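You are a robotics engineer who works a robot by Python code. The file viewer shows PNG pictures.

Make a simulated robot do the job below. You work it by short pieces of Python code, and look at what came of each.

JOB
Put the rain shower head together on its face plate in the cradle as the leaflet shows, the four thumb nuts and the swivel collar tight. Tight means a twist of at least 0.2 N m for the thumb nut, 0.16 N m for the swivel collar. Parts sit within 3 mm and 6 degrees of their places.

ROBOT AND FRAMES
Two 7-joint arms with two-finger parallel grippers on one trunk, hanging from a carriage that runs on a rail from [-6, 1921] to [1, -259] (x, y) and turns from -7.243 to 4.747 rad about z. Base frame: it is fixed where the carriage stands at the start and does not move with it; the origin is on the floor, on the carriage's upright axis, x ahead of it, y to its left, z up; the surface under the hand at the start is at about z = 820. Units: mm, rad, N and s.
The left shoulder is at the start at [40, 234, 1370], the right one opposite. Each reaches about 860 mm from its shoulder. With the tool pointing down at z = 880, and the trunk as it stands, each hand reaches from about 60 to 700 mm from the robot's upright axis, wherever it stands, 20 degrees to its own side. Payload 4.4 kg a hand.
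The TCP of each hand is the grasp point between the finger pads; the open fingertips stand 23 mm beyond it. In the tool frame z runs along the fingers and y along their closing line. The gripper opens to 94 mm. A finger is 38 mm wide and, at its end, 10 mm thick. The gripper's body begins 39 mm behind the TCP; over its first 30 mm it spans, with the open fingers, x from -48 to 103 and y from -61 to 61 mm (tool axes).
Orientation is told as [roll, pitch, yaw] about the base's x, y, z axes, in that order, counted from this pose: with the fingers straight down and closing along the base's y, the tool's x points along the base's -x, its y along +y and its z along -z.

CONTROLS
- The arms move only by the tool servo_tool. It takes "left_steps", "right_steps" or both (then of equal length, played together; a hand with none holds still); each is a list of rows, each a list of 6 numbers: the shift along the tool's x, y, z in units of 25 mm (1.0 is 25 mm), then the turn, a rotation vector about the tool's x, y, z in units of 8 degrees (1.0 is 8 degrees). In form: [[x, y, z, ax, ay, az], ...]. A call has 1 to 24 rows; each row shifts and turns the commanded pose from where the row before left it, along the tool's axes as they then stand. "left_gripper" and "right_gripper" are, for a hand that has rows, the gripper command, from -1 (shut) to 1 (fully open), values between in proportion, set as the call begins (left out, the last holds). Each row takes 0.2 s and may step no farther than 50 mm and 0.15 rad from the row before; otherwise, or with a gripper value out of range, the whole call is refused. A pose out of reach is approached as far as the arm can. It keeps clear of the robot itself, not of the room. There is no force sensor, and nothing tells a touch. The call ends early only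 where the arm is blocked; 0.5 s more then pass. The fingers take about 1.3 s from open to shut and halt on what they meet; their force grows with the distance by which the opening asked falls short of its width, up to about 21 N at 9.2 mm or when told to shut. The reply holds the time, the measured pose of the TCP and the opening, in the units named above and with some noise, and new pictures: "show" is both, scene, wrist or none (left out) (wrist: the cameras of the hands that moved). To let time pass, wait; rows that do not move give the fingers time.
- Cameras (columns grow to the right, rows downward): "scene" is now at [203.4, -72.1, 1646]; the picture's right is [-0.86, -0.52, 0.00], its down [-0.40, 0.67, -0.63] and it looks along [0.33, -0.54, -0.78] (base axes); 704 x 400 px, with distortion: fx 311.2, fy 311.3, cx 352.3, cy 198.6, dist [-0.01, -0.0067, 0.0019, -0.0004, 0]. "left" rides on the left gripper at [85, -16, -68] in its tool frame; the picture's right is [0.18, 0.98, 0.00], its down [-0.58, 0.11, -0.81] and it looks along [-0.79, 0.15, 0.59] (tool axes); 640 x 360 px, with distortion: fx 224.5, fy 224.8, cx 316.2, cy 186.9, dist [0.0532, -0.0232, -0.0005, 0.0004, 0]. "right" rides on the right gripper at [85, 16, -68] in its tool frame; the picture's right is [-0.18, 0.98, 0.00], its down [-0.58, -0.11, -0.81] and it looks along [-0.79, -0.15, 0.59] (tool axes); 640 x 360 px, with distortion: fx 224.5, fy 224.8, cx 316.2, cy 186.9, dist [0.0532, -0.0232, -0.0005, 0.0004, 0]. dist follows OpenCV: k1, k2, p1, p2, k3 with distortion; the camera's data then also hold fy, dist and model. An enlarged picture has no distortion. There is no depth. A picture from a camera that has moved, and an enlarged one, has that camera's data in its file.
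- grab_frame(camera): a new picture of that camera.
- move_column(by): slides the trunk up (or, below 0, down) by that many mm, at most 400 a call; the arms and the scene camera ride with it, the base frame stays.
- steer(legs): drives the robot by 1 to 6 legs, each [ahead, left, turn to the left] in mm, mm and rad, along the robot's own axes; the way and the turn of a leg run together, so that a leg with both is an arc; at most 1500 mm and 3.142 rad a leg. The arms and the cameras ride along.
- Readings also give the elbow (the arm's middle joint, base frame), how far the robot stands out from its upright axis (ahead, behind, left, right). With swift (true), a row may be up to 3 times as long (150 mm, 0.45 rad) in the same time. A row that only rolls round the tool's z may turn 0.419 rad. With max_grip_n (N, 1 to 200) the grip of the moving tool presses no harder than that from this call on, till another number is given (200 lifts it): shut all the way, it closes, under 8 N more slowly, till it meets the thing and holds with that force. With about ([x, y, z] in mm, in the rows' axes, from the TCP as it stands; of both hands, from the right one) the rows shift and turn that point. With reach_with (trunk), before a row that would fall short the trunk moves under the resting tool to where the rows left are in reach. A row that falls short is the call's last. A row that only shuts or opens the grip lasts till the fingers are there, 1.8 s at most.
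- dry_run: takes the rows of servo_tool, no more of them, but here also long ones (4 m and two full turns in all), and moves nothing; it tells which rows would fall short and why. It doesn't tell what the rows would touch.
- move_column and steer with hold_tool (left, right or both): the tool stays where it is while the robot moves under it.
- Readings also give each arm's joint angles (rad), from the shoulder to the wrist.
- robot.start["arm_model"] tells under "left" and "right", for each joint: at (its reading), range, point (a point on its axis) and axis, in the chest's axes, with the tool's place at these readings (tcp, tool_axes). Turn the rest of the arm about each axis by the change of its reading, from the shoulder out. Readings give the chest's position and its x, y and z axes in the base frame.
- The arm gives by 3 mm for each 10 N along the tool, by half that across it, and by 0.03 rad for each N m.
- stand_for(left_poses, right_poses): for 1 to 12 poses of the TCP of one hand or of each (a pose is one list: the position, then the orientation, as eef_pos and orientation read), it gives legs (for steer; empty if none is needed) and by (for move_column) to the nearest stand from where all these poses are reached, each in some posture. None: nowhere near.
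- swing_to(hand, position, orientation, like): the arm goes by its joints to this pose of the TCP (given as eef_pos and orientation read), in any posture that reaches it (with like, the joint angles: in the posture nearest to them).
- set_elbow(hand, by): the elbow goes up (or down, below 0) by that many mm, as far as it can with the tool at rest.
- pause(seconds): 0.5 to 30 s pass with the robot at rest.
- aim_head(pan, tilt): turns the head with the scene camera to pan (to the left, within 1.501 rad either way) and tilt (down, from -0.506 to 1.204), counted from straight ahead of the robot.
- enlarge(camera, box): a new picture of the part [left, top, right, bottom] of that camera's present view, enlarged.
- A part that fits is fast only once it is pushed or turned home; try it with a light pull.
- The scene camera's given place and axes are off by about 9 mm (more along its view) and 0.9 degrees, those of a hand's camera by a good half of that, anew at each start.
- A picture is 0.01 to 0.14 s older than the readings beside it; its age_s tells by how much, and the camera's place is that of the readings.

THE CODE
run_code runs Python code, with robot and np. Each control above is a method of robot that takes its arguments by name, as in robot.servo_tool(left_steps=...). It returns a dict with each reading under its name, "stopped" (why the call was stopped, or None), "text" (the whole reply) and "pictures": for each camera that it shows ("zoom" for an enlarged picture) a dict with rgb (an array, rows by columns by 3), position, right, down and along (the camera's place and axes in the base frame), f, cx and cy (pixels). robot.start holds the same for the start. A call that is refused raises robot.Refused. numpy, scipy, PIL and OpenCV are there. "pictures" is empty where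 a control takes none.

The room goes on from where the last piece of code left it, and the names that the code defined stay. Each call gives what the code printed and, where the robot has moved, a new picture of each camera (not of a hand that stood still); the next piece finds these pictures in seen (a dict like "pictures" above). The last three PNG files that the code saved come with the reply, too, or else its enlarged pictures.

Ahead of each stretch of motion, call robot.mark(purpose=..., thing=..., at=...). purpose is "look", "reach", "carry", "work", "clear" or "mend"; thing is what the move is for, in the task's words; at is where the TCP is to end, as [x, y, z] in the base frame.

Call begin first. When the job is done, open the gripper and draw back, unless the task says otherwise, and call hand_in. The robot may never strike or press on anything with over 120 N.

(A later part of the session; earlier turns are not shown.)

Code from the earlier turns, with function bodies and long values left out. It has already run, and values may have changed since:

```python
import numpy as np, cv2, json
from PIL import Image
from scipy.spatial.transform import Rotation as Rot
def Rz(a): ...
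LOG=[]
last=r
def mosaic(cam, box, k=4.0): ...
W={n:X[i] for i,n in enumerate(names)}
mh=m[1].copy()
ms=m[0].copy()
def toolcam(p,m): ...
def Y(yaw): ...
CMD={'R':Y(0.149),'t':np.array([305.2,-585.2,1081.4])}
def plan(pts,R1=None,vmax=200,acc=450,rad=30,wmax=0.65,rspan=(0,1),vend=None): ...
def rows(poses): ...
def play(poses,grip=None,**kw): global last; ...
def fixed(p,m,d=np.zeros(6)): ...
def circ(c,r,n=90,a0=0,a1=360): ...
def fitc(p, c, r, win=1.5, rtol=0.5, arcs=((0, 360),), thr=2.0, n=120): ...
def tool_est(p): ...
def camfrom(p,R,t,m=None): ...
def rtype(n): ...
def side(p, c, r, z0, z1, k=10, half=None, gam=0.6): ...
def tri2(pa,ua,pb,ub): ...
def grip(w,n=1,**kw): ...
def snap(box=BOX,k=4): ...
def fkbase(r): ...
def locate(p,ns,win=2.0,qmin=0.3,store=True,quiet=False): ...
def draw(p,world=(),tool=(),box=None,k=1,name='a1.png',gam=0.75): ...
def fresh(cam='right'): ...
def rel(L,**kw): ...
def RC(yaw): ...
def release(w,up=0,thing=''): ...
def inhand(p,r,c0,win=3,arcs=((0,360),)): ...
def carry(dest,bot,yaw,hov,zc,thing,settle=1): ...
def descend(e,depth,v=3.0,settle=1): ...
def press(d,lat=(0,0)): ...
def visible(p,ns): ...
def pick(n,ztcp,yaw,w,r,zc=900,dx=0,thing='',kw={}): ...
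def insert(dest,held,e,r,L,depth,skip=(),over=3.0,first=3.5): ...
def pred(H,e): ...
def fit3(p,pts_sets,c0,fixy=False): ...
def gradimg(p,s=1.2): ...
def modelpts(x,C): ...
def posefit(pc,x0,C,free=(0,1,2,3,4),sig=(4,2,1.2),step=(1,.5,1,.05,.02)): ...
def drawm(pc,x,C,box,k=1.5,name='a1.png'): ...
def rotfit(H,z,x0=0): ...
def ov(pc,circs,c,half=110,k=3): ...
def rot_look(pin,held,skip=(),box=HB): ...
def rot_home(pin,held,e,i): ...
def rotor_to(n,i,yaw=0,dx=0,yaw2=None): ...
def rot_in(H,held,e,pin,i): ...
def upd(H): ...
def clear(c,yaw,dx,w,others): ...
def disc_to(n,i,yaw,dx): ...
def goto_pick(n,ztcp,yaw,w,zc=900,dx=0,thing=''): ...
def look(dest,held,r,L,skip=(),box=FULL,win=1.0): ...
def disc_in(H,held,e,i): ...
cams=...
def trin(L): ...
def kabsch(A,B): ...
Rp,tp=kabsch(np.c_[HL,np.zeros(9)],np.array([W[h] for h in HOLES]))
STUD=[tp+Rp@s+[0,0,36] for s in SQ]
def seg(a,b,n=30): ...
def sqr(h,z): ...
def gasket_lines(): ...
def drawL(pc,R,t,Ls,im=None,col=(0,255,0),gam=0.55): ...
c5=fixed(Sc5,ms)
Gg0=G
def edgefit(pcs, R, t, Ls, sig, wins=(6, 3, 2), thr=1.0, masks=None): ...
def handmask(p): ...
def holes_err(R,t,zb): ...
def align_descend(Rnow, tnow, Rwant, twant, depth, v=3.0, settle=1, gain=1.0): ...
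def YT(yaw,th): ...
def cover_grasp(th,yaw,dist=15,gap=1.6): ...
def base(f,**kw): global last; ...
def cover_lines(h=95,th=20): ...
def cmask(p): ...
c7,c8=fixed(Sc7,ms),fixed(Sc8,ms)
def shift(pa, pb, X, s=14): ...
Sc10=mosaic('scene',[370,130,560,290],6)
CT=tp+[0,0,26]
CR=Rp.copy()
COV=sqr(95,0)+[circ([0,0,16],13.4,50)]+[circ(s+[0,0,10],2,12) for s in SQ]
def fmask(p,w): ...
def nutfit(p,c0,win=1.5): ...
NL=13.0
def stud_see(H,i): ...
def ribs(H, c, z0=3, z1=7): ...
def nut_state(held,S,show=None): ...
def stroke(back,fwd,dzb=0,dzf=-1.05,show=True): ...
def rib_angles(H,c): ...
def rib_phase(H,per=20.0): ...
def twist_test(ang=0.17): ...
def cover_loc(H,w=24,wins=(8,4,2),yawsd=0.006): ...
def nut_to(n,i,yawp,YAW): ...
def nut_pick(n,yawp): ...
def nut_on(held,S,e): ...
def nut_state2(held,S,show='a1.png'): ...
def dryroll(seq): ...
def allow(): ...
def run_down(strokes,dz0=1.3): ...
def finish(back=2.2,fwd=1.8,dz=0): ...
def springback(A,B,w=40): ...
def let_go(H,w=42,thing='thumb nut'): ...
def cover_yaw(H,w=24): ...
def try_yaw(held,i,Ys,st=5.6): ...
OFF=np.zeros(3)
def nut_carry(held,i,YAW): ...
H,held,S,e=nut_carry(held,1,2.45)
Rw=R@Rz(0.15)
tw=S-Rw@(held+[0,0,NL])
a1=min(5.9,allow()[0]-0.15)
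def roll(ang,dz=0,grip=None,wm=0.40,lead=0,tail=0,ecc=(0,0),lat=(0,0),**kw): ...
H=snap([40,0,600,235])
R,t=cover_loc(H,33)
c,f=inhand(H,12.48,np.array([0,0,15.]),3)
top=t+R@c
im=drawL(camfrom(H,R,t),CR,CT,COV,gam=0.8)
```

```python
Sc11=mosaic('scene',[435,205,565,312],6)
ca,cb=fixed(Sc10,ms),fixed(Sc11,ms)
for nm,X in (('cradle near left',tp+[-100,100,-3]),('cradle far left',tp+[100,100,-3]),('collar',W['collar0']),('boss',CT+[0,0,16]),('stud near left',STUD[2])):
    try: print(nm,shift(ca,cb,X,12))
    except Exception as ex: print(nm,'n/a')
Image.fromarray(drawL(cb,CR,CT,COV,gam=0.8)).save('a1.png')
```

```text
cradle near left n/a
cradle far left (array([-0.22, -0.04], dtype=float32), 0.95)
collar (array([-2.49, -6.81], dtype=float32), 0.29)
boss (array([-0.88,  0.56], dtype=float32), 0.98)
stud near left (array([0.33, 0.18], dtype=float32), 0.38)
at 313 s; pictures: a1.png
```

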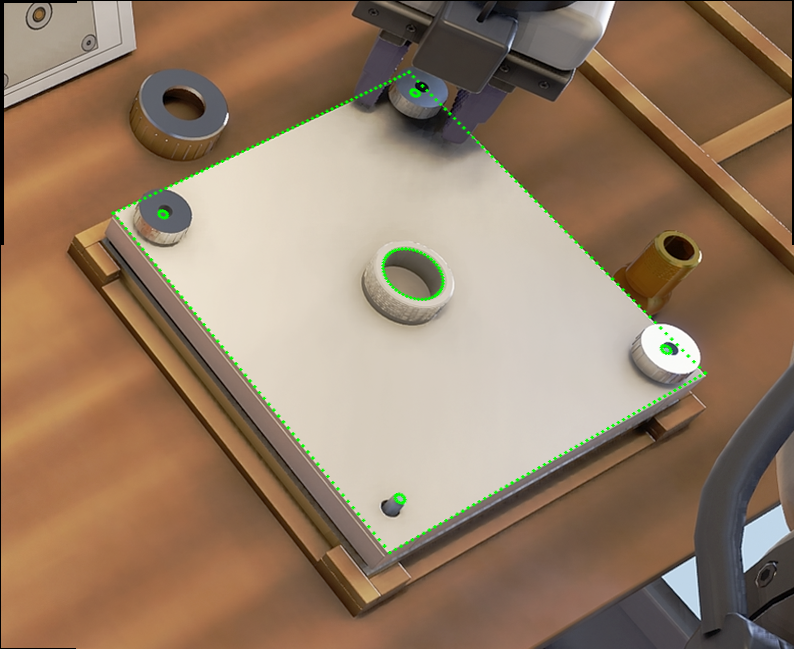

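```python
A=snap([270,95,370,185]);roll(5.6,-0.9,grip=0,lead=1);B=snap([270,95,370,185]);print(rib_phase(A),rib_phase(B))
run_down([5.6]*3,0)
H=snap([40,0,600,235]);H['R'],H['t']=tool_est(H);c,f=inhand(H,12.48,np.array([0,0,15.]),3,arcs=((-65,50),(130,235)));print(c.round(2),f['q'],(H['t']+H['R']@c)[2]-CT[2],allow())
draw(H,box=[270,95,370,185],k=1,gam=0.6)
```

```text
t 316.6 pos [492.0, -856.6, 895.0] err [1.2 1.5 1.6] [ 3.  1. -2.] w 24.2 q [ 0.09  1.56 -1.48  1.13  2.72 -0.46  2.85] 
(np.float64(16.69549486920935), np.float64(0.6061765645587797)) (np.float64(16.584670444953556), np.float64(0.4728806622336874))
t 320.7 pos [492.0, -856.4, 894.5] err [1.2 1.7 1.1] [-2.  2.  4.] w 32.9 q [-0.09  1.56 -1.3   1.14  2.7  -0.46 -2.73] 
t 324.8 pos [491.8, -858.1, 890.7] err [ 1.   0.  -1.8] [2. 2. 1.] w 23.4 q [-0.08  1.55 -1.31  1.13  2.71 -0.47  2.86] 
stroke 5.6 5.6 rib shift 0.7 0.65 0.5
t 328.6 pos [491.7, -857.9, 890.3] err [ 0.9  0.2 -2.2] [-1.  1.  6.] w 32.5 q [-0.26  1.55 -1.12  1.13  2.69 -0.46 -2.74] 
t 332.7 pos [492.2, -858.1, 891.7] err [1.4 0.  0.1] [ 0.  2. -2.] w 23.9 q [-0.18  1.55 -1.19  1.13  2.7  -0.46  2.87] 
stroke 5.6 5.6 rib shift -0.6 0.67 0.55
t 336.5 pos [492.2, -858.5, 891.4] err [ 1.4 -0.4 -0.2] [ 1. -0.  2.] w 32.8 q [-0.39  1.55 -0.98  1.12  2.68 -0.47 -2.73] 
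t 340.6 pos [490.6, -856.7, 890.2] err [-0.2  1.4 -0.5] [1. 3. 4.] w 23.8 q [-0.26  1.54 -1.12  1.12  2.69 -0.46  2.87] 
stroke 5.6 5.6 rib shift 10.9 0.68 0.65
[-0.04 -0.02 14.32] 0.9459459459459459 11.999930513258391 [0.0, -5.76]
at 341 s; pictures: scene, right, a1.png
```

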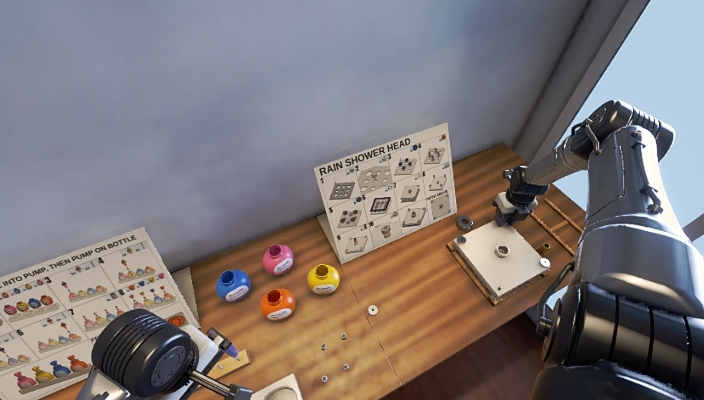

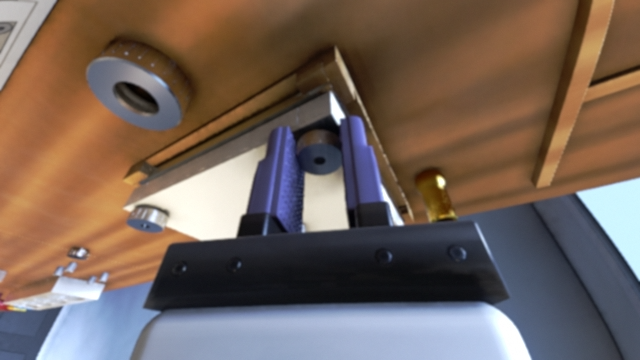

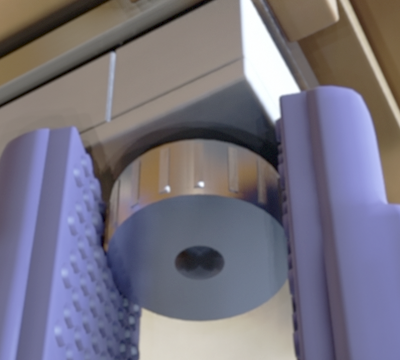

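```python
pa=rib_phase(H)
tq,Hr=let_go(H,33);print(pa,rib_phase(Hr))
draw(Hr,box=[270,95,370,185],k=1,gam=0.5)
```

```text
t 341.3 pos [490.6, -856.8, 890.2] err [-0.2  1.3 -0.5] [1. 3. 2.] w 33.0 q [-0.26  1.54 -1.12  1.12  2.69 -0.46  2.87] 
spring-back [ 0.1 -0.1  0.  -1.5 -1.2 -9.7] 148 0.73 joints -2 twist about 0.26 Nm
(np.float64(8.794116455857864), np.float64(0.6294379200373287)) (np.float64(8.161876589659046), np.float64(0.6802297893774231))
at 341 s; pictures: scene, right, a1.png
```

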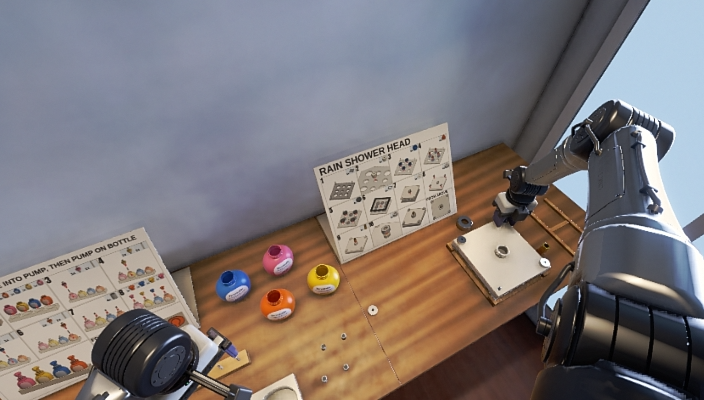

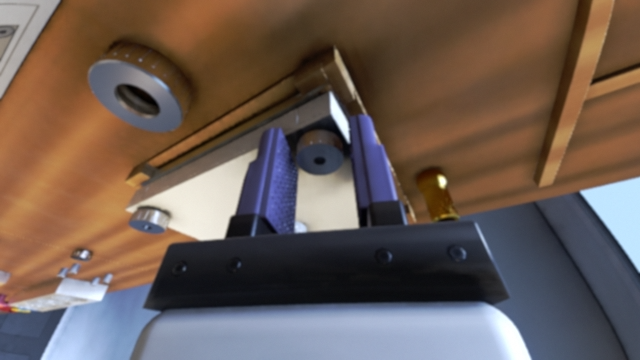

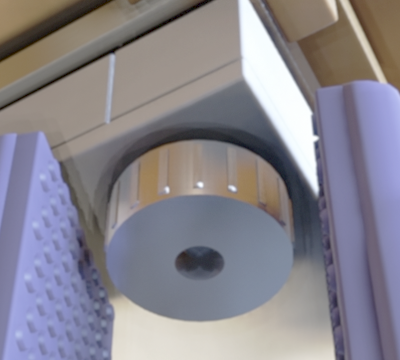

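```python
robot.mark(purpose='work',thing='thumb nut',at=[float(a) for a in CMD['t']])
def snug(back=1.0,fwd=0.7,lead=0,w=None):
    roll(-back,0,grip=w,lead=lead)
    A=snap([270,95,370,185]);roll(fwd,0,grip=0,lead=1,wm=0.2);H=snap([40,0,600,235])
    pa,pb=rib_phase(A),rib_phase(H);print('nut turned %.1f deg (mod 20)'%((np.degrees(fwd)-(pa[0]-pb[0])+5)%20-5),round(pa[1],2),round(pb[1],2));return H
H=snug()
tq,Hr=let_go(H,42)
draw(Hr,box=[270,95,370,185],k=0.7,gam=0.5);print(last['right_orientation'],last['right_joint angles'])
```

```text
t 342.5 pos [490.5, -857.1, 890.2] err [-0.3  1.  -0.5] [-2. -0.  4.] w 33.0 q [-0.3   1.54 -1.08  1.12  2.68 -0.46  1.87] 
t 344.7 pos [490.9, -856.8, 890.2] err [ 0.1  1.3 -0.5] [-0.  2.  6.] w 23.7 q [-0.28  1.54 -1.09  1.12  2.69 -0.47  2.57] 
nut turned 2.0 deg (mod 20) 0.66 0.71
t 345.5 pos [490.9, -856.8, 890.2] err [ 0.1  1.3 -0.5] [ 1.  2. -3.] w 41.3 q [-0.28  1.54 -1.09  1.12  2.69 -0.47  2.58] 
spring-back [  0.   -0.1  -0.   -0.1  -0.1 -19.6] 132 0.69 joints -9 twist about 0.35 Nm
[0.0, -0.002, 3.096] [-0.278, 1.545, -1.094, 1.122, 2.686, -0.466, 2.576]
at 346 s; pictures: scene, right, a1.png
```

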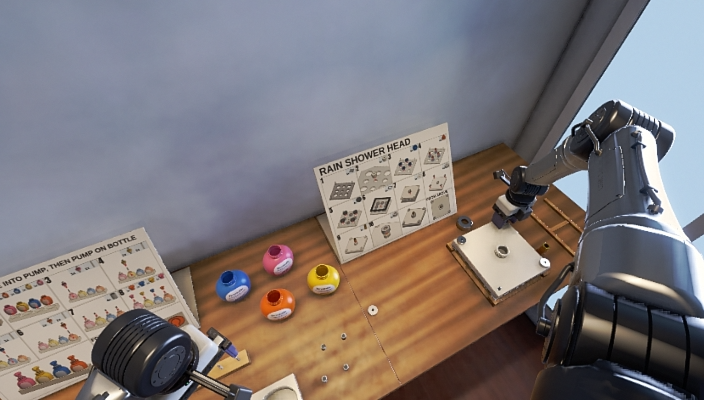

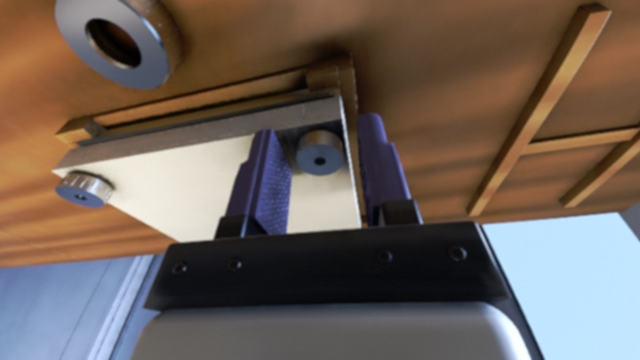

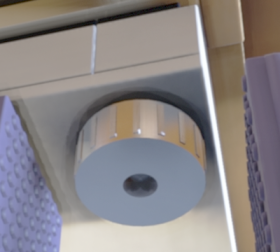

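```python
OFF=np.array([0.3,0.5,-0.8])
g=np.r_[W['nut1'][:2],847.5]-OFF
ps=plan([np.r_[CMD['t'][:2],935],np.r_[g[:2],925],g],RC(-0.3),rspan=(0.06,0.85),rad=25,wmax=1.4);d=robot.dry_run(right_steps=rows(ps))['text'];print(d);assert 'every row' in d
held=nut_pick('nut1',-0.3);print(last['right_elbow'])
try_yaw(held,2,(1.6,2.0,2.4,2.8),6.0)
draw(snap([270,95,370,185]),k=0.5)
```

```text
every row is in reach
t 349.5 pos [441.8, -378.9, 846.9] err [ 0.7  0.8 -1.4] [-4.  2.  2.] w 41.3 q [-0.    0.91 -0.7   1.88  0.69 -1.27  1.56] 
before grip [ 0.19 -0.03 14.42] [ 0.53 -0.24 14.42] 12.5 0.9833333333333333
t 350.5 pos [441.7, -378.8, 846.9] err [ 0.6  0.9 -1.4] [-4.  2.  2.] w 24.0 q [-0.    0.91 -0.7   1.88  0.69 -1.27  1.56] 
in hand [-0.09  0.04 14.42] 12.55 0.8648648648648649
[329.1, -660.7, 1127.4]
1.6 13 every row is in reach
2.0 13 every row is in reach
2.4 14 every row is in reach
2.8 16 every row is in reach
at 351 s; pictures: scene, right, a1.png
```

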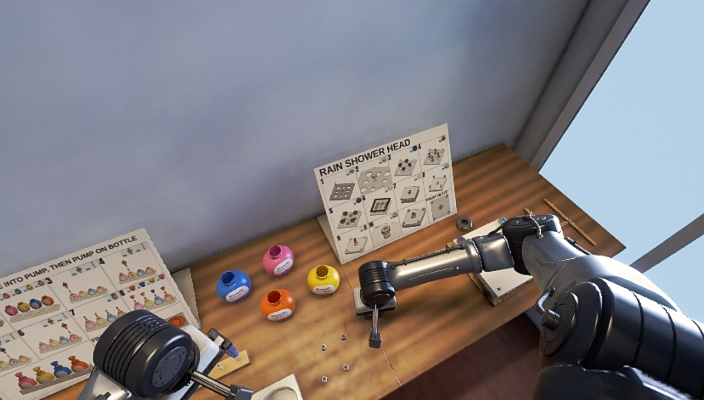

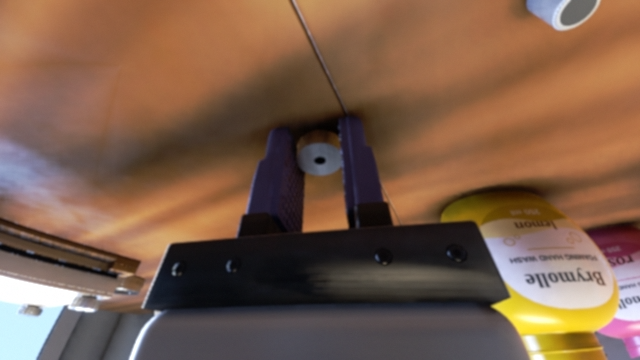

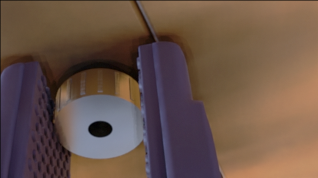

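```python
OFF=np.array([0.8,0.5,-0.8])
H,held,S,e=nut_carry(held,2,2.5)
```

```text
t 354.2 pos [331.0, -697.7, 916.6] err [-1.   0.9 -1.2] [-1.  1.  3.] w 24.0 q [-0.27  1.73 -1.32  2.   -0.08 -0.28 -0.26] 
[4.538, -3.491] [372.2, -741.9, 1399.1]
edgefit n [47] inl 0.98 d [-0.25  1.26  0.19  0.42  0.66 -3.71]
off [ 0.01 -0.91 -1.35] [-0.8  0.8  7.7]
stud [-0.53  0.09  0.  ] 0.68
[-0.05  0.06 14.42] 12.54
bottom-stud [-0.26 -1.56 15.45]
at 354 s; pictures: scene, right, a1.png
```

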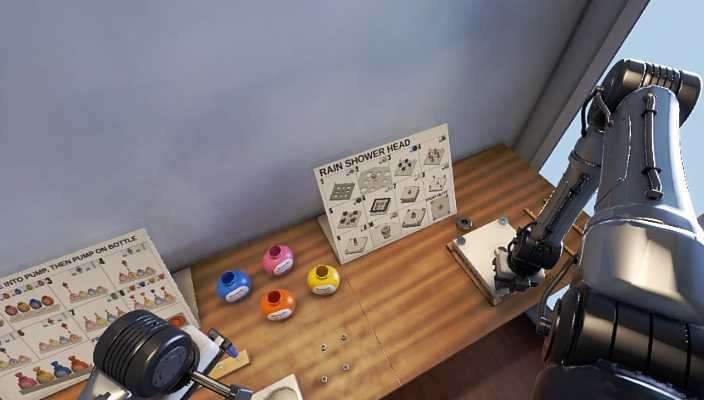

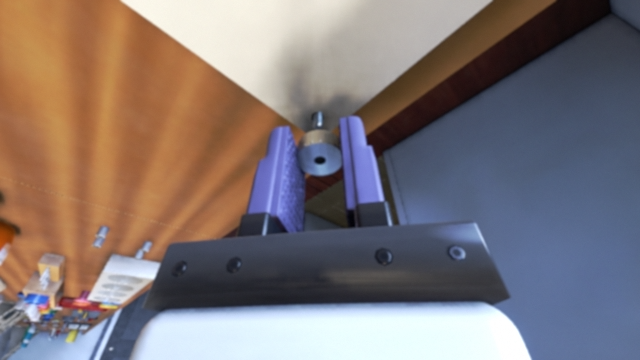

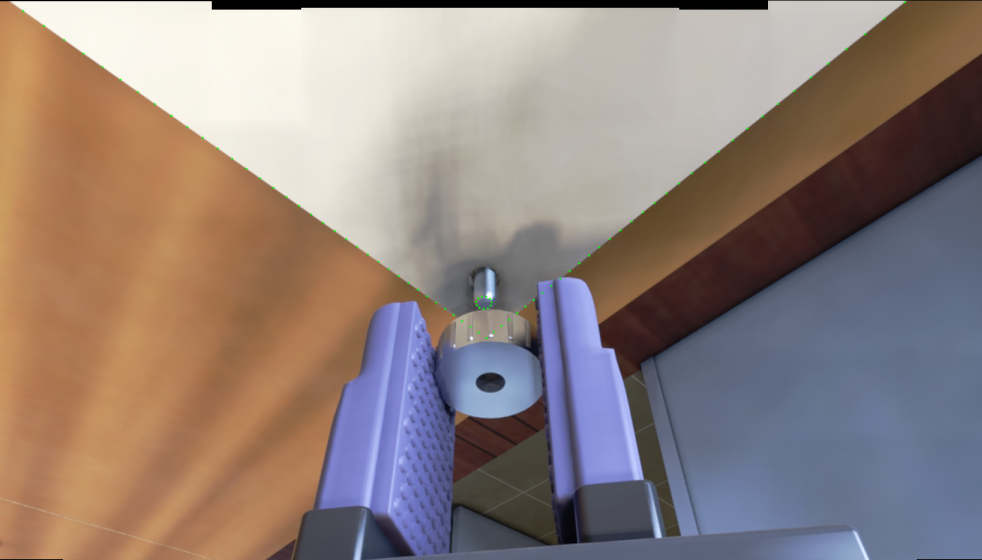

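```python
Z=snap([280,90,360,135],6);pz=camfrom(Z,H['R'],H['t'])
f=fitc(pz,STUD[2],1.96,1.2,0.15);print((f['c']-STUD[2]).round(2),f['q'],f['r'])
f2=fitc(pz,STUD[2]-[0,0,10],3.8,1.2,0.15,arcs=((-130,70),));print((f2['c']-STUD[2]).round(2),f2['q'],f2['r'])
Image.fromarray(ov(pz,[circ(S,1.96,24),circ(S-[0,0,1],3,24),circ(S-[0,0,10],3,24),circ(f2['c'],3.8,24)],S-[0,0,4],80,4)).save('a1.png')
```

```text
[-0.56  0.06  0.  ] 0.7833333333333333 1.9496586083760463
[  0.22   0.32 -10.  ] 0.6119402985074627 3.5774746598701124
at 354 s; pictures: a1.png
```

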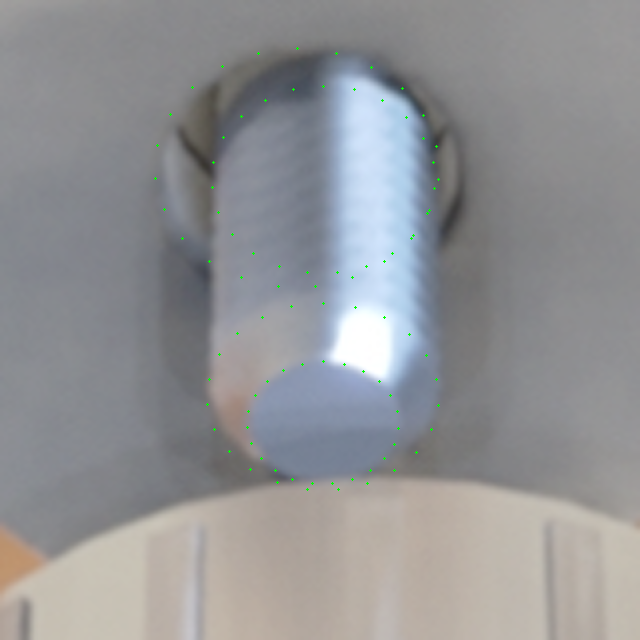

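```python
descend(e*[0.9,0.9,1],8.3,v=4.0)
H,top=nut_state2(held,S);assert top[2]-CT[2]<18.4
print(allow())
robot.mark(purpose='work',thing='thumb nut',at=[float(a) for a in CMD['t']])
a1=min(5.9,allow()[0]-0.15)
roll(a1,0);print(a1,last['right_elbow'],allow())
H,top=nut_state2(held,S)
```

```text
t 355.7 pos [332.8, -697.4, 893.8] err [ 0.5 -0.2 -0.2] [-2.  1.  3.] w 24.0 q [-0.3   1.67 -1.27  1.95 -0.02 -0.28 -0.33] 
edgefit n [42] inl 0.96 d [ 1.11 -0.15 -0.2   0.3   0.48 -6.86]
off [-0.34 -0.48  0.07] [-1.  -0.2  9.4]
held [-0.28  0.02 14.42] 12.54 0.99 side [-0.51  0.46] top above cover 16.11
[4.014, -3.316]
t 358.5 pos [332.4, -698.2, 894.1] err [ 0.1 -1.   0.1] [-4. -1. -1.] w 24.0 q [ 0.75  1.72 -2.22  1.96  0.39 -0.31  3.03] 
3.8640000000000003 [331.0, -766.6, 1372.3] [0.175, -6.283]
edgefit n [62] inl 0.96 d [  0.79   1.07  -0.13  -0.28  -0.05 -19.27]
off [-0.07 -1.32  0.03] [-3.7 -0.2 19.3]
held [-0.31 -0.03 14.42] 12.53 0.93 side [ 0.04 -0.88] top above cover 16.08
at 358 s; pictures: scene, right, a1.png
```

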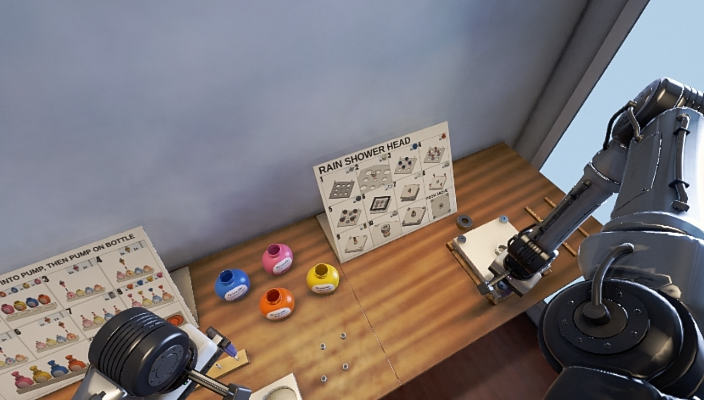

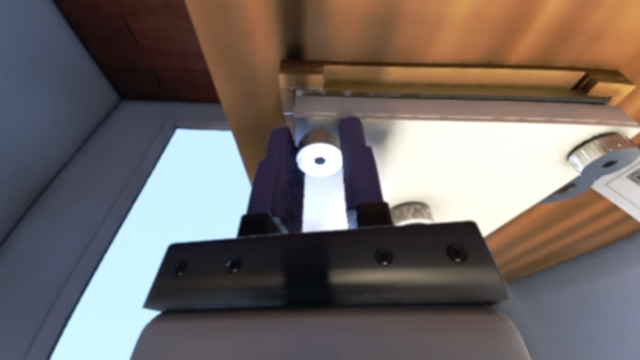

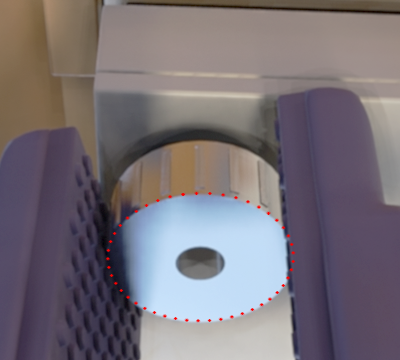

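```python
print(last['text'])
for r_ in LOG[-45:]: print(r_['time'],r_['head pan, tilt'],r_['chest position'],np.round(r_['chest axes'][0],4),np.round(r_['right_joint angles'][:3],2))
Image.fromarray(fresh('scene')['rgb']).save('a1.png')
```

```text
time: 358.5
left_eef_pos: [389.1, -32.4, 1108.1]
left_orientation: [0.002, 0.0, 0.559]
left_grip_width: 93.9
left_joint angles: [1.147, 0.255, -1.342, 1.787, 1.19, -1.761, 1.449]
left_elbow: [167.6, 201.4, 1217.8]
right_eef_pos: [332.4, -698.2, 894.1]
right_orientation: [0.0, -0.004, -1.365]
right_grip_width: 24.0
right_joint angles: [0.754, 1.717, -2.215, 1.965, 0.387, -0.312, 3.033]
right_elbow: [331.0, -766.6, 1372.3]
right joints allow a turn about the tool's z of: [0.175, -6.283]
trunk travel left (down, up): [-507.0, 263.0]
robot x, y, heading: [-0.4, -253.5, 0.557]
stands out: [496.0, 94.0, 361.0, 675.0]
chest position: [0.2, -258.0, 1365.3]
chest axes: [[0.848, 0.53, -0.0004], [-0.53, 0.848, -0.0004], [0.0001, 0.0006, 1.0]]
head pan, tilt: [-1.028, 0.89]
233.0 [-1.028, 0.89] [1.2, -255.4, 1369.6] [0.8479 0.5301 0.    ] [0.07 0.18 1.23]
233.8 [-1.028, 0.89] [1.3, -255.4, 1369.6] [0.848  0.5301 0.    ] [0.1  0.17 1.26]
235.0 [-1.028, 0.89] [1.2, -255.4, 1369.5] [0.8479 0.5301 0.    ] [0.1  0.17 1.26]
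238.1 [-1.028, 0.89] [1.2, -255.4, 1369.4] [0.8479 0.5301 0.    ] [-0.42  0.32  0.44]
239.3 [-1.028, 0.89] [1.2, -255.4, 1369.4] [0.8479 0.5301 0.    ] [-0.42  0.32  0.44]
245.2 [-1.028, 0.89] [2.3, -255.3, 1371.1] [8.479e-01 5.301e-01 1.000e-04] [ 0.87  1.8  -2.44]
246.9 [-1.028, 0.89] [2.6, -255.6, 1371.3] [8.479e-01 5.302e-01 1.000e-04] [ 0.92  1.71 -2.57]
249.7 [-1.028, 0.89] [1.2, -256.2, 1377.6] [8.479e-01 5.301e-01 3.000e-04] [ 0.17  1.63 -1.95]
253.9 [-1.028, 0.89] [1.0, -256.4, 1377.6] [0.8479 0.5301 0.    ] [ 0.65  1.65 -2.38]
258.2 [-1.028, 0.89] [1.0, -256.4, 1377.6] [0.8479 0.5301 0.    ] [-0.04  1.62 -1.75]
262.4 [-1.028, 0.89] [1.0, -256.3, 1377.5] [0.8479 0.5301 0.    ] [ 0.35  1.63 -2.12]
266.6 [-1.028, 0.89] [1.1, -256.4, 1377.5] [8.479e-01 5.301e-01 1.000e-04] [-0.17  1.62 -1.64]
271.0 [-1.028, 0.89] [1.0, -256.4, 1377.4] [0.8479 0.5301 0.    ] [ 0.31  1.62 -2.08]
275.3 [-1.028, 0.89] [0.9, -256.0, 1377.5] [8.479e-01 5.302e-01 1.000e-04] [-0.17  1.61 -1.63]
279.3 [-1.028, 0.89] [1.0, -256.4, 1377.4] [0.8479 0.5301 0.    ] [ 0.04  1.62 -1.83]
284.0 [-1.028, 0.89] [1.0, -256.2, 1377.4] [8.479e-01 5.301e-01 1.000e-04] [-0.32  1.61 -1.49]
286.5 [-1.028, 0.89] [1.0, -256.4, 1377.4] [ 8.479e-01  5.301e-01 -1.000e-04] [-0.24  1.61 -1.56]
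288.9 [-1.028, 0.89] [1.0, -256.5, 1377.4] [0.8479 0.5301 0.    ] [-0.35  1.61 -1.46]
289.8 [-1.028, 0.89] [1.0, -256.4, 1377.4] [0.8479 0.5301 0.    ] [-0.36  1.61 -1.46]
290.7 [-1.028, 0.89] [1.0, -256.4, 1377.4] [0.8479 0.5301 0.    ] [-0.36  1.61 -1.46]
292.4 [-1.028, 0.89] [1.0, -256.4, 1377.4] [0.8479 0.5301 0.    ] [-0.36  1.61 -1.45]
293.0 [-1.028, 0.89] [1.0, -256.5, 1377.4] [ 8.479e-01  5.301e-01 -1.000e-04] [-0.37  1.61 -1.44]
294.0 [-1.028, 0.89] [1.0, -256.4, 1377.4] [0.8479 0.5301 0.    ] [-0.37  1.61 -1.44]
298.6 [-1.028, 0.89] [0.9, -256.0, 1378.2] [8.479e-01 5.301e-01 1.000e-04] [ 0.46  1.18 -1.42]
299.8 [-1.028, 0.89] [0.8, -256.0, 1378.1] [0.8479 0.5301 0.    ] [ 0.46  1.18 -1.42]
303.4 [-1.028, 0.89] [1.4, -256.4, 1370.6] [0.8479 0.5301 0.    ] [ 0.58  1.61 -1.92]
304.9 [-1.028, 0.89] [1.4, -256.3, 1370.7] [8.479e-01 5.301e-01 1.000e-04] [ 0.55  1.55 -1.95]
308.5 [-1.028, 0.89] [1.4, -256.5, 1370.7] [0.8479 0.5301 0.    ] [ 0.43  1.55 -1.83]
312.6 [-1.028, 0.89] [1.4, -256.5, 1370.6] [0.8479 0.5301 0.    ] [ 0.16  1.56 -1.55]
316.6 [-1.028, 0.89] [1.4, -256.5, 1370.7] [0.8479 0.5301 0.    ] [ 0.09  1.56 -1.48]
320.7 [-1.028, 0.89] [1.4, -256.5, 1370.6] [0.8479 0.5301 0.    ] [-0.09  1.56 -1.3 ]
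324.8 [-1.028, 0.89] [1.5, -256.4, 1370.7] [8.479e-01 5.301e-01 1.000e-04] [-0.08  1.55 -1.31]
328.6 [-1.028, 0.89] [1.4, -256.5, 1370.6] [0.8479 0.5301 0.    ] [-0.26  1.55 -1.12]
332.7 [-1.028, 0.89] [1.4, -256.5, 1370.7] [0.848  0.5301 0.    ] [-0.18  1.55 -1.19]
336.5 [-1.028, 0.89] [1.4, -256.5, 1370.6] [0.8479 0.5301 0.    ] [-0.39  1.55 -0.98]
340.6 [-1.028, 0.89] [1.4, -256.5, 1370.6] [0.848  0.5301 0.    ] [-0.26  1.54 -1.12]
341.3 [-1.028, 0.89] [1.4, -256.5, 1370.6] [0.8479 0.5301 0.    ] [-0.26  1.54 -1.12]
342.5 [-1.028, 0.89] [1.4, -256.5, 1370.6] [0.8479 0.5301 0.    ] [-0.3   1.54 -1.08]
344.7 [-1.028, 0.89] [1.4, -256.5, 1370.7] [0.8479 0.5301 0.    ] [-0.28  1.54 -1.09]
345.5 [-1.028, 0.89] [1.4, -256.5, 1370.6] [0.8479 0.5301 0.    ] [-0.28  1.54 -1.09]
349.5 [-1.028, 0.89] [1.1, -255.6, 1372.9] [0.8479 0.5301 0.    ] [-0.    0.91 -0.7 ]
350.5 [-1.028, 0.89] [1.1, -255.6, 1372.9] [0.8479 0.5301 0.    ] [-0.    0.91 -0.7 ]
354.2 [-1.028, 0.89] [1.1, -255.5, 1372.9] [0.8479 0.5301 0.    ] [-0.27  1.73 -1.32]
355.7 [-1.028, 0.89] [1.1, -255.6, 1373.0] [ 8.479e-01  5.301e-01 -1.000e-04] [-0.3   1.67 -1.27]
358.5 [-1.028, 0.89] [0.2, -258.0, 1365.3] [ 8.48e-01  5.30e-01 -4.00e-04] [ 0.75  1.72 -2.22]
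at 358 s; pictures: a1.png
```

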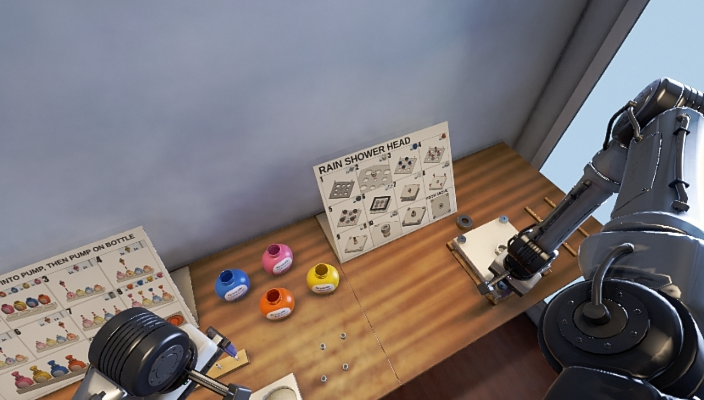

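```python
def nut_height(w=24):
    H=snap([40,0,600,235]);R,t=cover_loc(H,w,wins=(12,5,2),yawsd=0.01);c,f=inhand(H,12.48,np.array([0,0,14.5]),3,arcs=((-65,50),(130,235)));top=t+R@c
    print('nut in tool',c.round(2),round(f['q'],2),'side',(top-S)[:2].round(2),'top above cover %.2f'%(top[2]-CT[2]),last['right_elbow']);return H
roll(-5.9,0.8,grip=33,lead=1);print(allow())
A=snap([270,95,370,185]);roll(5.5,-0.9,grip=0,lead=1)
H=nut_height();print(rib_phase(A),rib_phase(H),allow())
draw(H,box=[270,95,370,185],k=1,gam=0.6)
```

```text
t 362.8 pos [334.4, -697.0, 893.7] err [ 2.1  0.2 -1.1] [ 2. -0.  4.] w 33.0 q [-0.63  1.7  -0.98  1.95 -0.16 -0.28 -2.18] 
[6.283, -1.222]
t 367.0 pos [333.1, -696.2, 894.6] err [0.8 1.  0.7] [1. 3. 0.] w 23.6 q [ 0.47  1.68 -1.97  1.95  0.25 -0.29  2.81] 
edgefit n [51] inl 0.86 d [  0.24   0.84   0.11  -0.16  -3.58 -12.76]
off [ 0.04 -0.64  0.22] [ 1.2  5.7 12.4]
nut in tool [-0.25  0.05 14.4 ] 1.0 side [ 0.2 -0. ] top above cover 16.19 [345.1, -758.2, 1377.0]
(np.float64(8.208630572105369), np.float64(0.6890965305310891)) (np.float64(8.671303403228075), np.float64(0.6628286318408954)) [0.698, -6.283]
at 367 s; pictures: scene, right, a1.png
```

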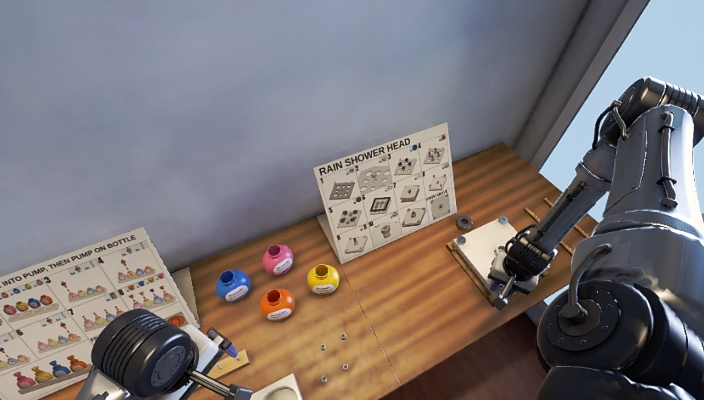

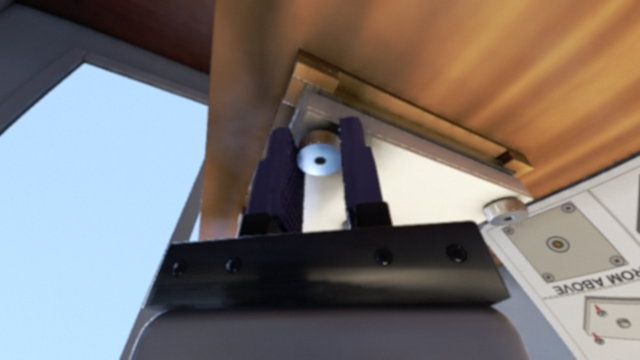

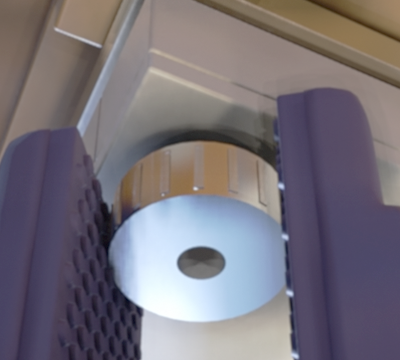

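```python
Hp=H
roll(-5.9,0,grip=33,lead=1)
A=snap([270,95,370,185]);roll(5.9,-1.0,grip=0,lead=1)
H=nut_height();print(rib_phase(A),rib_phase(H),allow())
Image.fromarray(np.hstack([draw(p,box=[270,85,370,185],k=1.2,gam=0.6,name=None) for p in(Hp,H)])).save('a1.png')
```

```text
t 371.3 pos [333.1, -696.0, 894.3] err [0.8 1.2 0.4] [-3.  0. 10.] w 32.6 q [-0.75  1.69 -0.86  1.94 -0.17 -0.29 -2.58] 
t 375.5 pos [331.8, -696.4, 892.8] err [-0.5  0.8 -0.1] [0. 6. 1.] w 23.8 q [ 0.32  1.66 -1.84  1.94  0.2  -0.28  2.88] 
edgefit n [48] inl 0.93 d [ 5.000e-02  1.630e+00 -4.000e-02 -3.000e-02 -1.300e-01 -3.054e+01]
off [ 0.42 -0.78 -0.26] [ 0.1  5.6 32.2]
nut in tool [-0.12  0.07 13.97] 1.0 side [ 0.53 -0.04] top above cover 15.14 [350.8, -755.1, 1374.8]
(np.float64(7.74726289677755), np.float64(0.6365177476410057)) (np.float64(7.072349306768363), np.float64(0.6081736079705712)) [0.175, -6.283]
at 375 s; pictures: scene, a1.png
```

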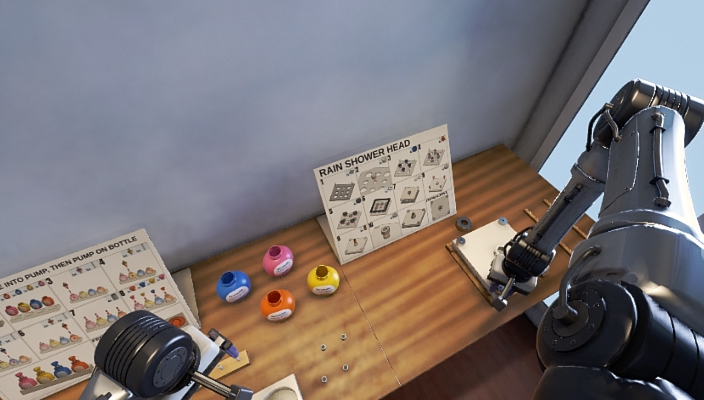

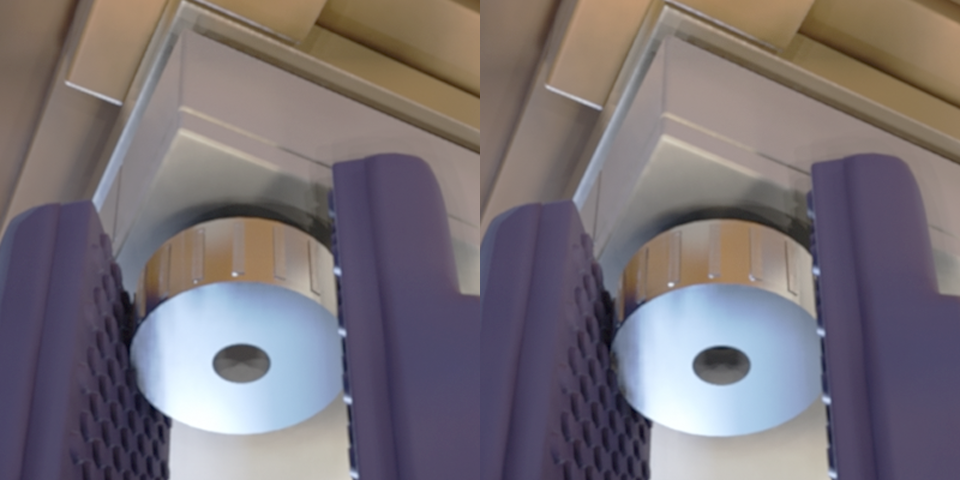

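```python
run_down([5.8,5.8],0.5)
H=nut_height();draw(H,box=[270,95,370,185],k=1,gam=0.6);print(allow())
```

```text
t 379.6 pos [334.4, -696.6, 890.5] err [ 2.1  0.6 -2.9] [-0.  4.  2.] w 32.5 q [-0.74  1.67 -0.86  1.92 -0.13 -0.28 -2.52] 
t 383.8 pos [333.6, -696.3, 889.8] err [ 1.3  0.9 -2.7] [-0.  6.  0.] w 23.7 q [ 0.29  1.65 -1.82  1.92  0.18 -0.28  2.9 ] 
stroke 5.8 5.8 rib shift 2.3 0.66 0.67
t 388.1 pos [333.0, -695.9, 890.3] err [ 0.7  1.3 -2.2] [-3. -0.  2.] w 32.4 q [-0.72  1.67 -0.88  1.93 -0.12 -0.29 -2.53] 
t 392.3 pos [333.6, -697.9, 889.4] err [ 1.3 -0.7 -2.2] [-3.  4.  8.] w 24.0 q [ 0.2   1.64 -1.74  1.92  0.16 -0.28  2.91] 
stroke 5.8 5.78 rib shift 11.8 0.66 0.67
edgefit n [29] inl 0.74 d [  0.05  -0.15   0.12  -0.02 -10.14  -5.52]
off [ 1.12  0.08 -2.38] [-2.  14.2 13.9]
nut in tool [-1.000e-02 -2.000e-02  1.297e+01] 0.95 side [0.98 0.82] top above cover 12.68 [353.9, -755.6, 1371.8]
[0.175, -6.283]
at 392 s; pictures: scene, right, a1.png
```

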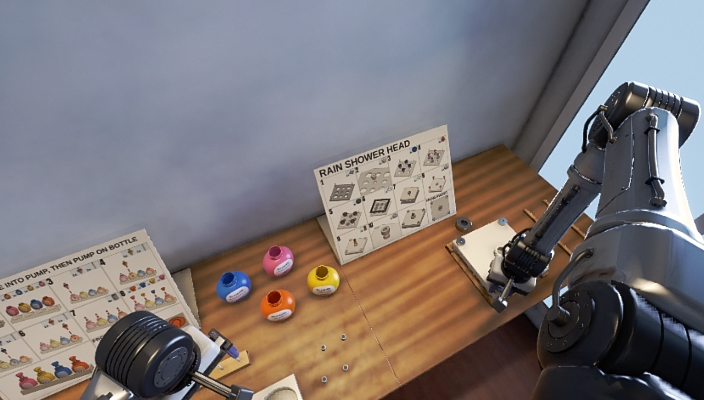

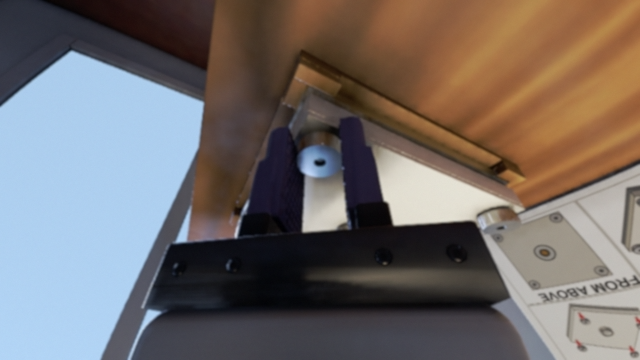

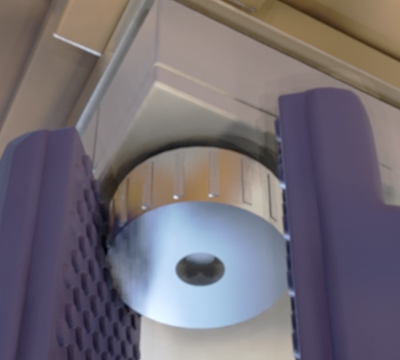

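```python
def snug(back=1.2,fwd=0.7,dz=0,w=33):
    roll(-back,dz,grip=w,lead=1)
    A=snap([270,95,370,185]);roll(fwd,0,grip=0,lead=1,wm=0.2,tail=1);H=snap([40,0,600,235])
    pa,pb=rib_phase(A),rib_phase(H);print('nut turned %.1f deg (mod 20)'%((np.degrees(fwd)-(pa[0]-pb[0])+5)%20-5),round(pa[1],2),round(pb[1],2));return H
H=snug(dz=1.0)
tq,Hr=let_go(H,42)
draw(Hr,box=[270,95,370,185],k=0.8,gam=0.5);print(last['right_orientation'],last['right_joint angles'])
cg0=camfrom(Gg0,Gg0['R'],Gg0['t']);cbb=cams['Hb'];cd=cams['Hd3']
B0=np.array([370.6,-909,869.5])
for nm,pc in (('Hb',cbb),('Hd3',cd),('G',cg0),('Sc2',cams['Sc2']),('Sc5',c5),('Sc7',c7)):
    f=fitc(pc,B0,7.0,2,0.6);f2=fitc(pc,B0,9.8,2,0.6);print(nm,(f['c']-B0).round(2),round(f['r'],2),round(f['q'],2),(f2['c']-B0).round(2),round(f2['r'],2),round(f2['q'],2))
Image.fromarray(np.hstack([side(cd,B0,0,812,882,k=8,half=20),side(cg0,B0,0,812,882,k=8,half=20),side(cams['Hb'],W['hole9']*0+B0,0,812,882,k=8,half=20)])).save('a2.png')
```

```text
t 394.3 pos [333.4, -697.4, 889.8] err [ 1.1 -0.2 -2.8] [2. 1. 4.] w 32.9 q [ 0.02  1.65 -1.57  1.93  0.09 -0.28  1.78] 
t 396.6 pos [333.4, -698.4, 889.8] err [ 1.1 -1.2 -2.8] [-5. -1.  9.] w 24.1 q [ 0.12  1.65 -1.66  1.93  0.12 -0.29  2.45] 
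nut turned 2.5 deg (mod 20) 0.67 0.65
t 397.5 pos [333.2, -695.9, 890.3] err [ 0.9  1.3 -2.3] [-4. -1. -1.] w 41.8 q [ 0.12  1.65 -1.66  1.93  0.12 -0.29  2.46] 
spring-back [ -0.3   1.6  -0.1   0.2  -1.5 -14.5] 81 0.65 joints -10 twist about 0.15 Nm
[-0.003, -0.002, -0.449] [0.122, 1.646, -1.662, 1.929, 0.119, -0.288, 2.457]
Hb [-0.72  0.34  0.  ] 6.93 1.0 [-1.79  0.65  0.  ] 10.23 0.81
Hd3 [-0.29  0.84  0.  ] 6.85 0.95 [-0.37  0.87  0.  ] 9.34 0.8
G [-0.36  0.59  0.  ] 6.91 1.0 [-0.37  0.6   0.  ] 9.41 0.9
Sc2 [-0.1  -0.11  0.  ] 6.88 1.0 [-0.19  0.03  0.  ] 9.29 0.78
Sc5 [-0.3  -0.57  0.  ] 6.87 0.95 [ 0.17 -0.21  0.  ] 9.87 0.7
Sc7 [-0.04 -0.88  0.  ] 6.91 1.0 [-0.25  1.59  0.  ] 9.31 0.64
at 398 s; pictures: scene, right, a1.png, a2.png
```

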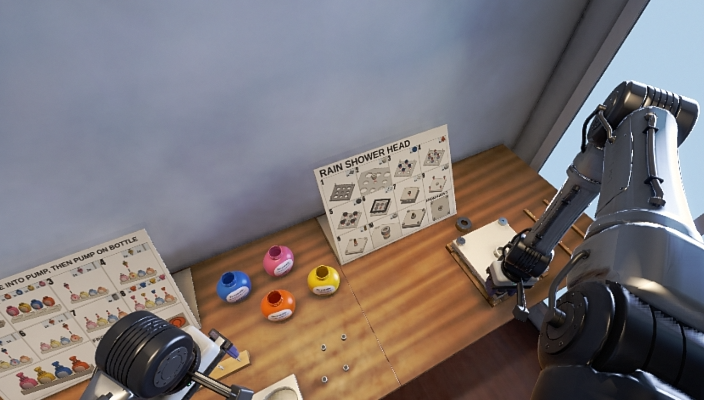

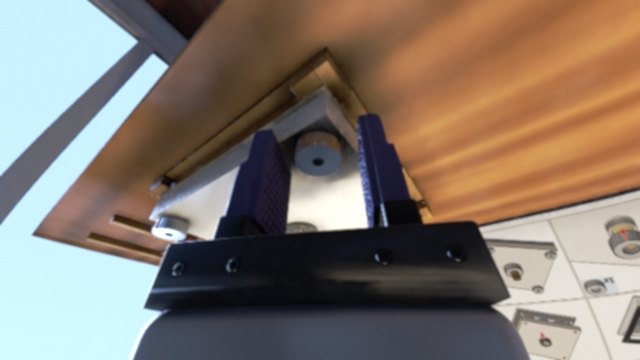

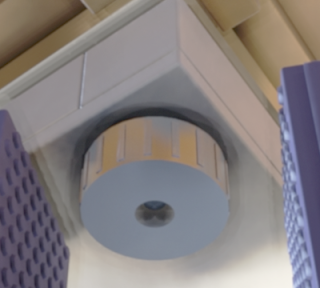

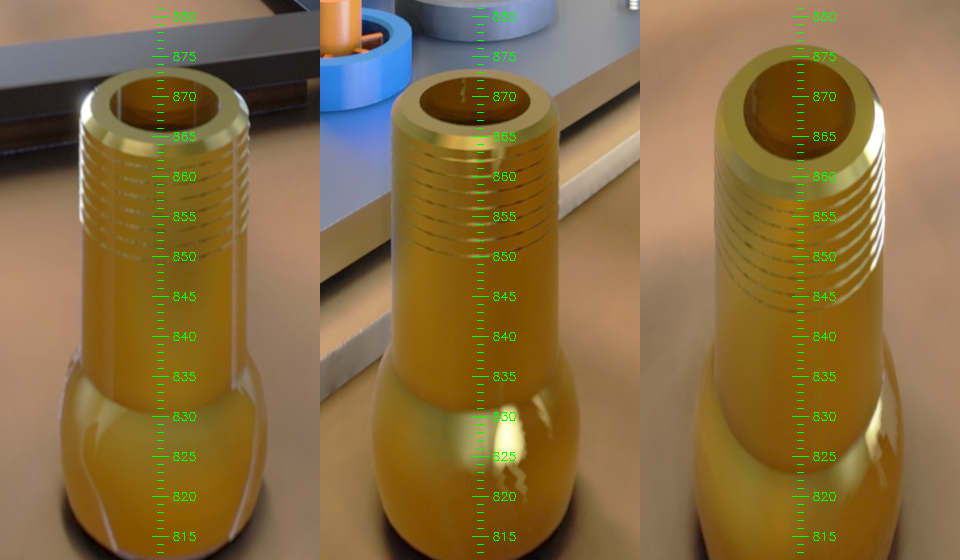

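```python
W['ball0']=np.array([370.3,-908.4,869.4])
OFF=np.array([1.0,0.6,-2.0])
g=np.r_[W['ball0'][:2],877.5]-OFF
robot.mark(purpose='reach',thing='swivel ball',at=[float(a) for a in g])
ps=plan([np.r_[CMD['t'][:2],935],np.r_[g[:2],935],g],RC(0.1),rspan=(0.1,0.8),rad=22);d=robot.dry_run(right_steps=rows(ps))['text'];print(d);assert 'every row' in d
play(ps+[ps[-1]],35)
G=snap([200,40,480,190]);R,t=tool_est(G);ex=R.T@(W['ball0']-t);f=fitc(toolcam(G,mh),ex,6.9,3,0.3);print(ex.round(2),f['c'].round(2),f['r'],f['q'],last['right_elbow'])
draw(G,[],[(f['c'],6.9)],k=0.8)
```

```text
every row is in reach
t 400.1 pos [371.0, -907.9, 875.9] err [ 1.7  1.1 -3.6] [ 0. -3.  1.] w 35.1 q [ 0.7   1.5  -2.58  1.18  0.76  0.45  1.38] 
[ 0.41 -0.01  6.82] [0.94 0.19 6.82] 6.888205491332009 1.0 [364.6, -745.7, 1322.1]
at 400 s; pictures: scene, right, a1.png
```

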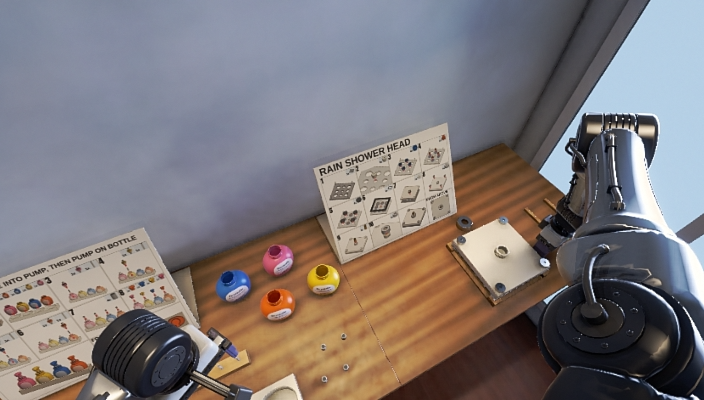

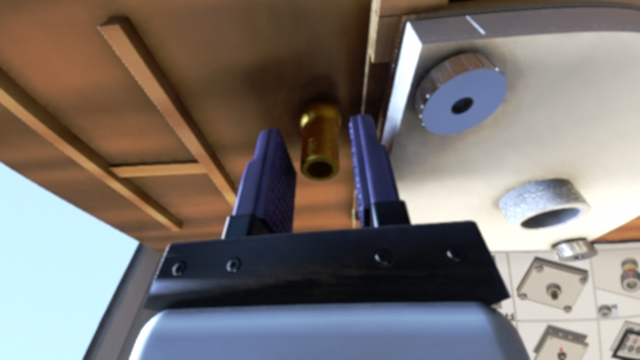

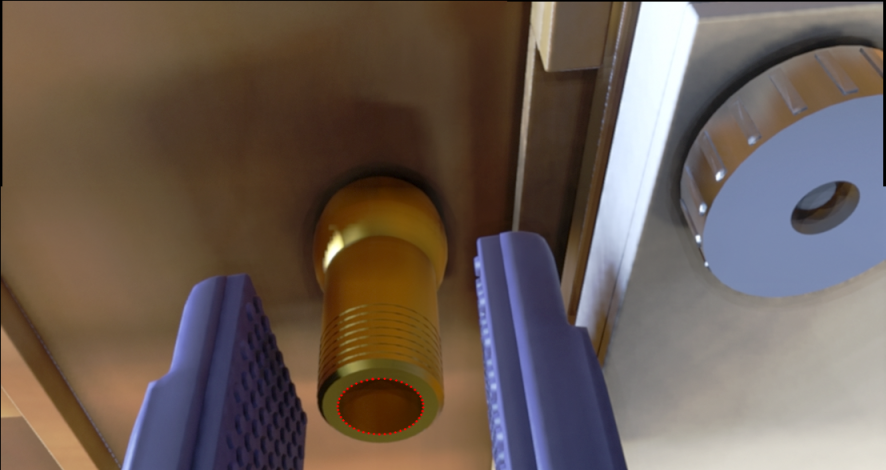

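```python
grip(0)
G=snap([236,90,396,190]);f=fitc(toolcam(G,mh),np.array([0.7,0,6.9]),6.9,2,0.3);held=f['c'];print(held.round(2),f['r'],f['q'])
OFF=np.array([1.5,1.0,-3.0]);BOSS=CT+[0,0,16]
tt=BOSS+[0,0,14]-Y(0.1)@(held+[0,0,50])-OFF
robot.mark(purpose='carry',thing='swivel ball',at=[float(a) for a in tt-[0,0,30]])
ps=plan([np.r_[CMD['t'][:2],tt[2]+14],np.r_[tt[:2],tt[2]+16],tt],RC(0.1),rad=22,vmax=150);play(ps+[ps[-1]]*2)
H=snap([40,0,600,235]);R,t=cover_loc(H,21,wins=(12,5,2));pc=camfrom(H,R,t)
fb=fitc(pc,BOSS,13.4,2,0.3);print('boss',(fb['c']-BOSS).round(2),fb['r'],fb['q'])
f=fitc(toolcam(H,mh),held,6.9,1.5,0.3);print(f['c'].round(2),f['r']);e=t+R@(f['c']+[0,0,50])-BOSS;print(e.round(2),last['right_elbow'])
im=drawL(pc,CR,CT,COV,gam=0.8);im=drawL(toolcam(H,mh),np.eye(3),f['c'],[circ([0,0,0],6.9,30),circ([0,0,40.5],13,40)],im,(255,0,0));Image.fromarray(cv2.resize(im[:,300:-300],None,fx=.7,fy=.7,interpolation=cv2.INTER_AREA)).save('a1.png')
```

```text
t 400.9 pos [370.9, -907.7, 875.8] err [ 1.6  1.3 -3.7] [-1. -0.  2.] w 19.7 q [ 0.7   1.5  -2.58  1.18  0.76  0.45  1.38] 
[0.34 0.03 6.9 ] 6.963062990408873 0.9666666666666667
t 403.3 pos [411.8, -778.2, 950.7] err [-0.   0.7 -2.8] [-1. -1. -0.] w 19.7 q [-0.25  1.83 -1.3   1.74 -0.1   0.08  2.2 ] 
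edgefit n [132] inl 0.91 d [ 0.2   0.42 -0.86 -0.69 -2.14 -8.37]
off [ 0.6  -0.12 -1.86] [-0.4  0.6  9.7]
boss [ 0.02 -0.02  0.  ] 13.460437876350875 0.675
[0.37 0.04 6.9 ] 6.931349623922681
[-0.97 -1.14 15.14] [378.5, -734.4, 1437.1]
at 403 s; pictures: scene, right, a1.png
```

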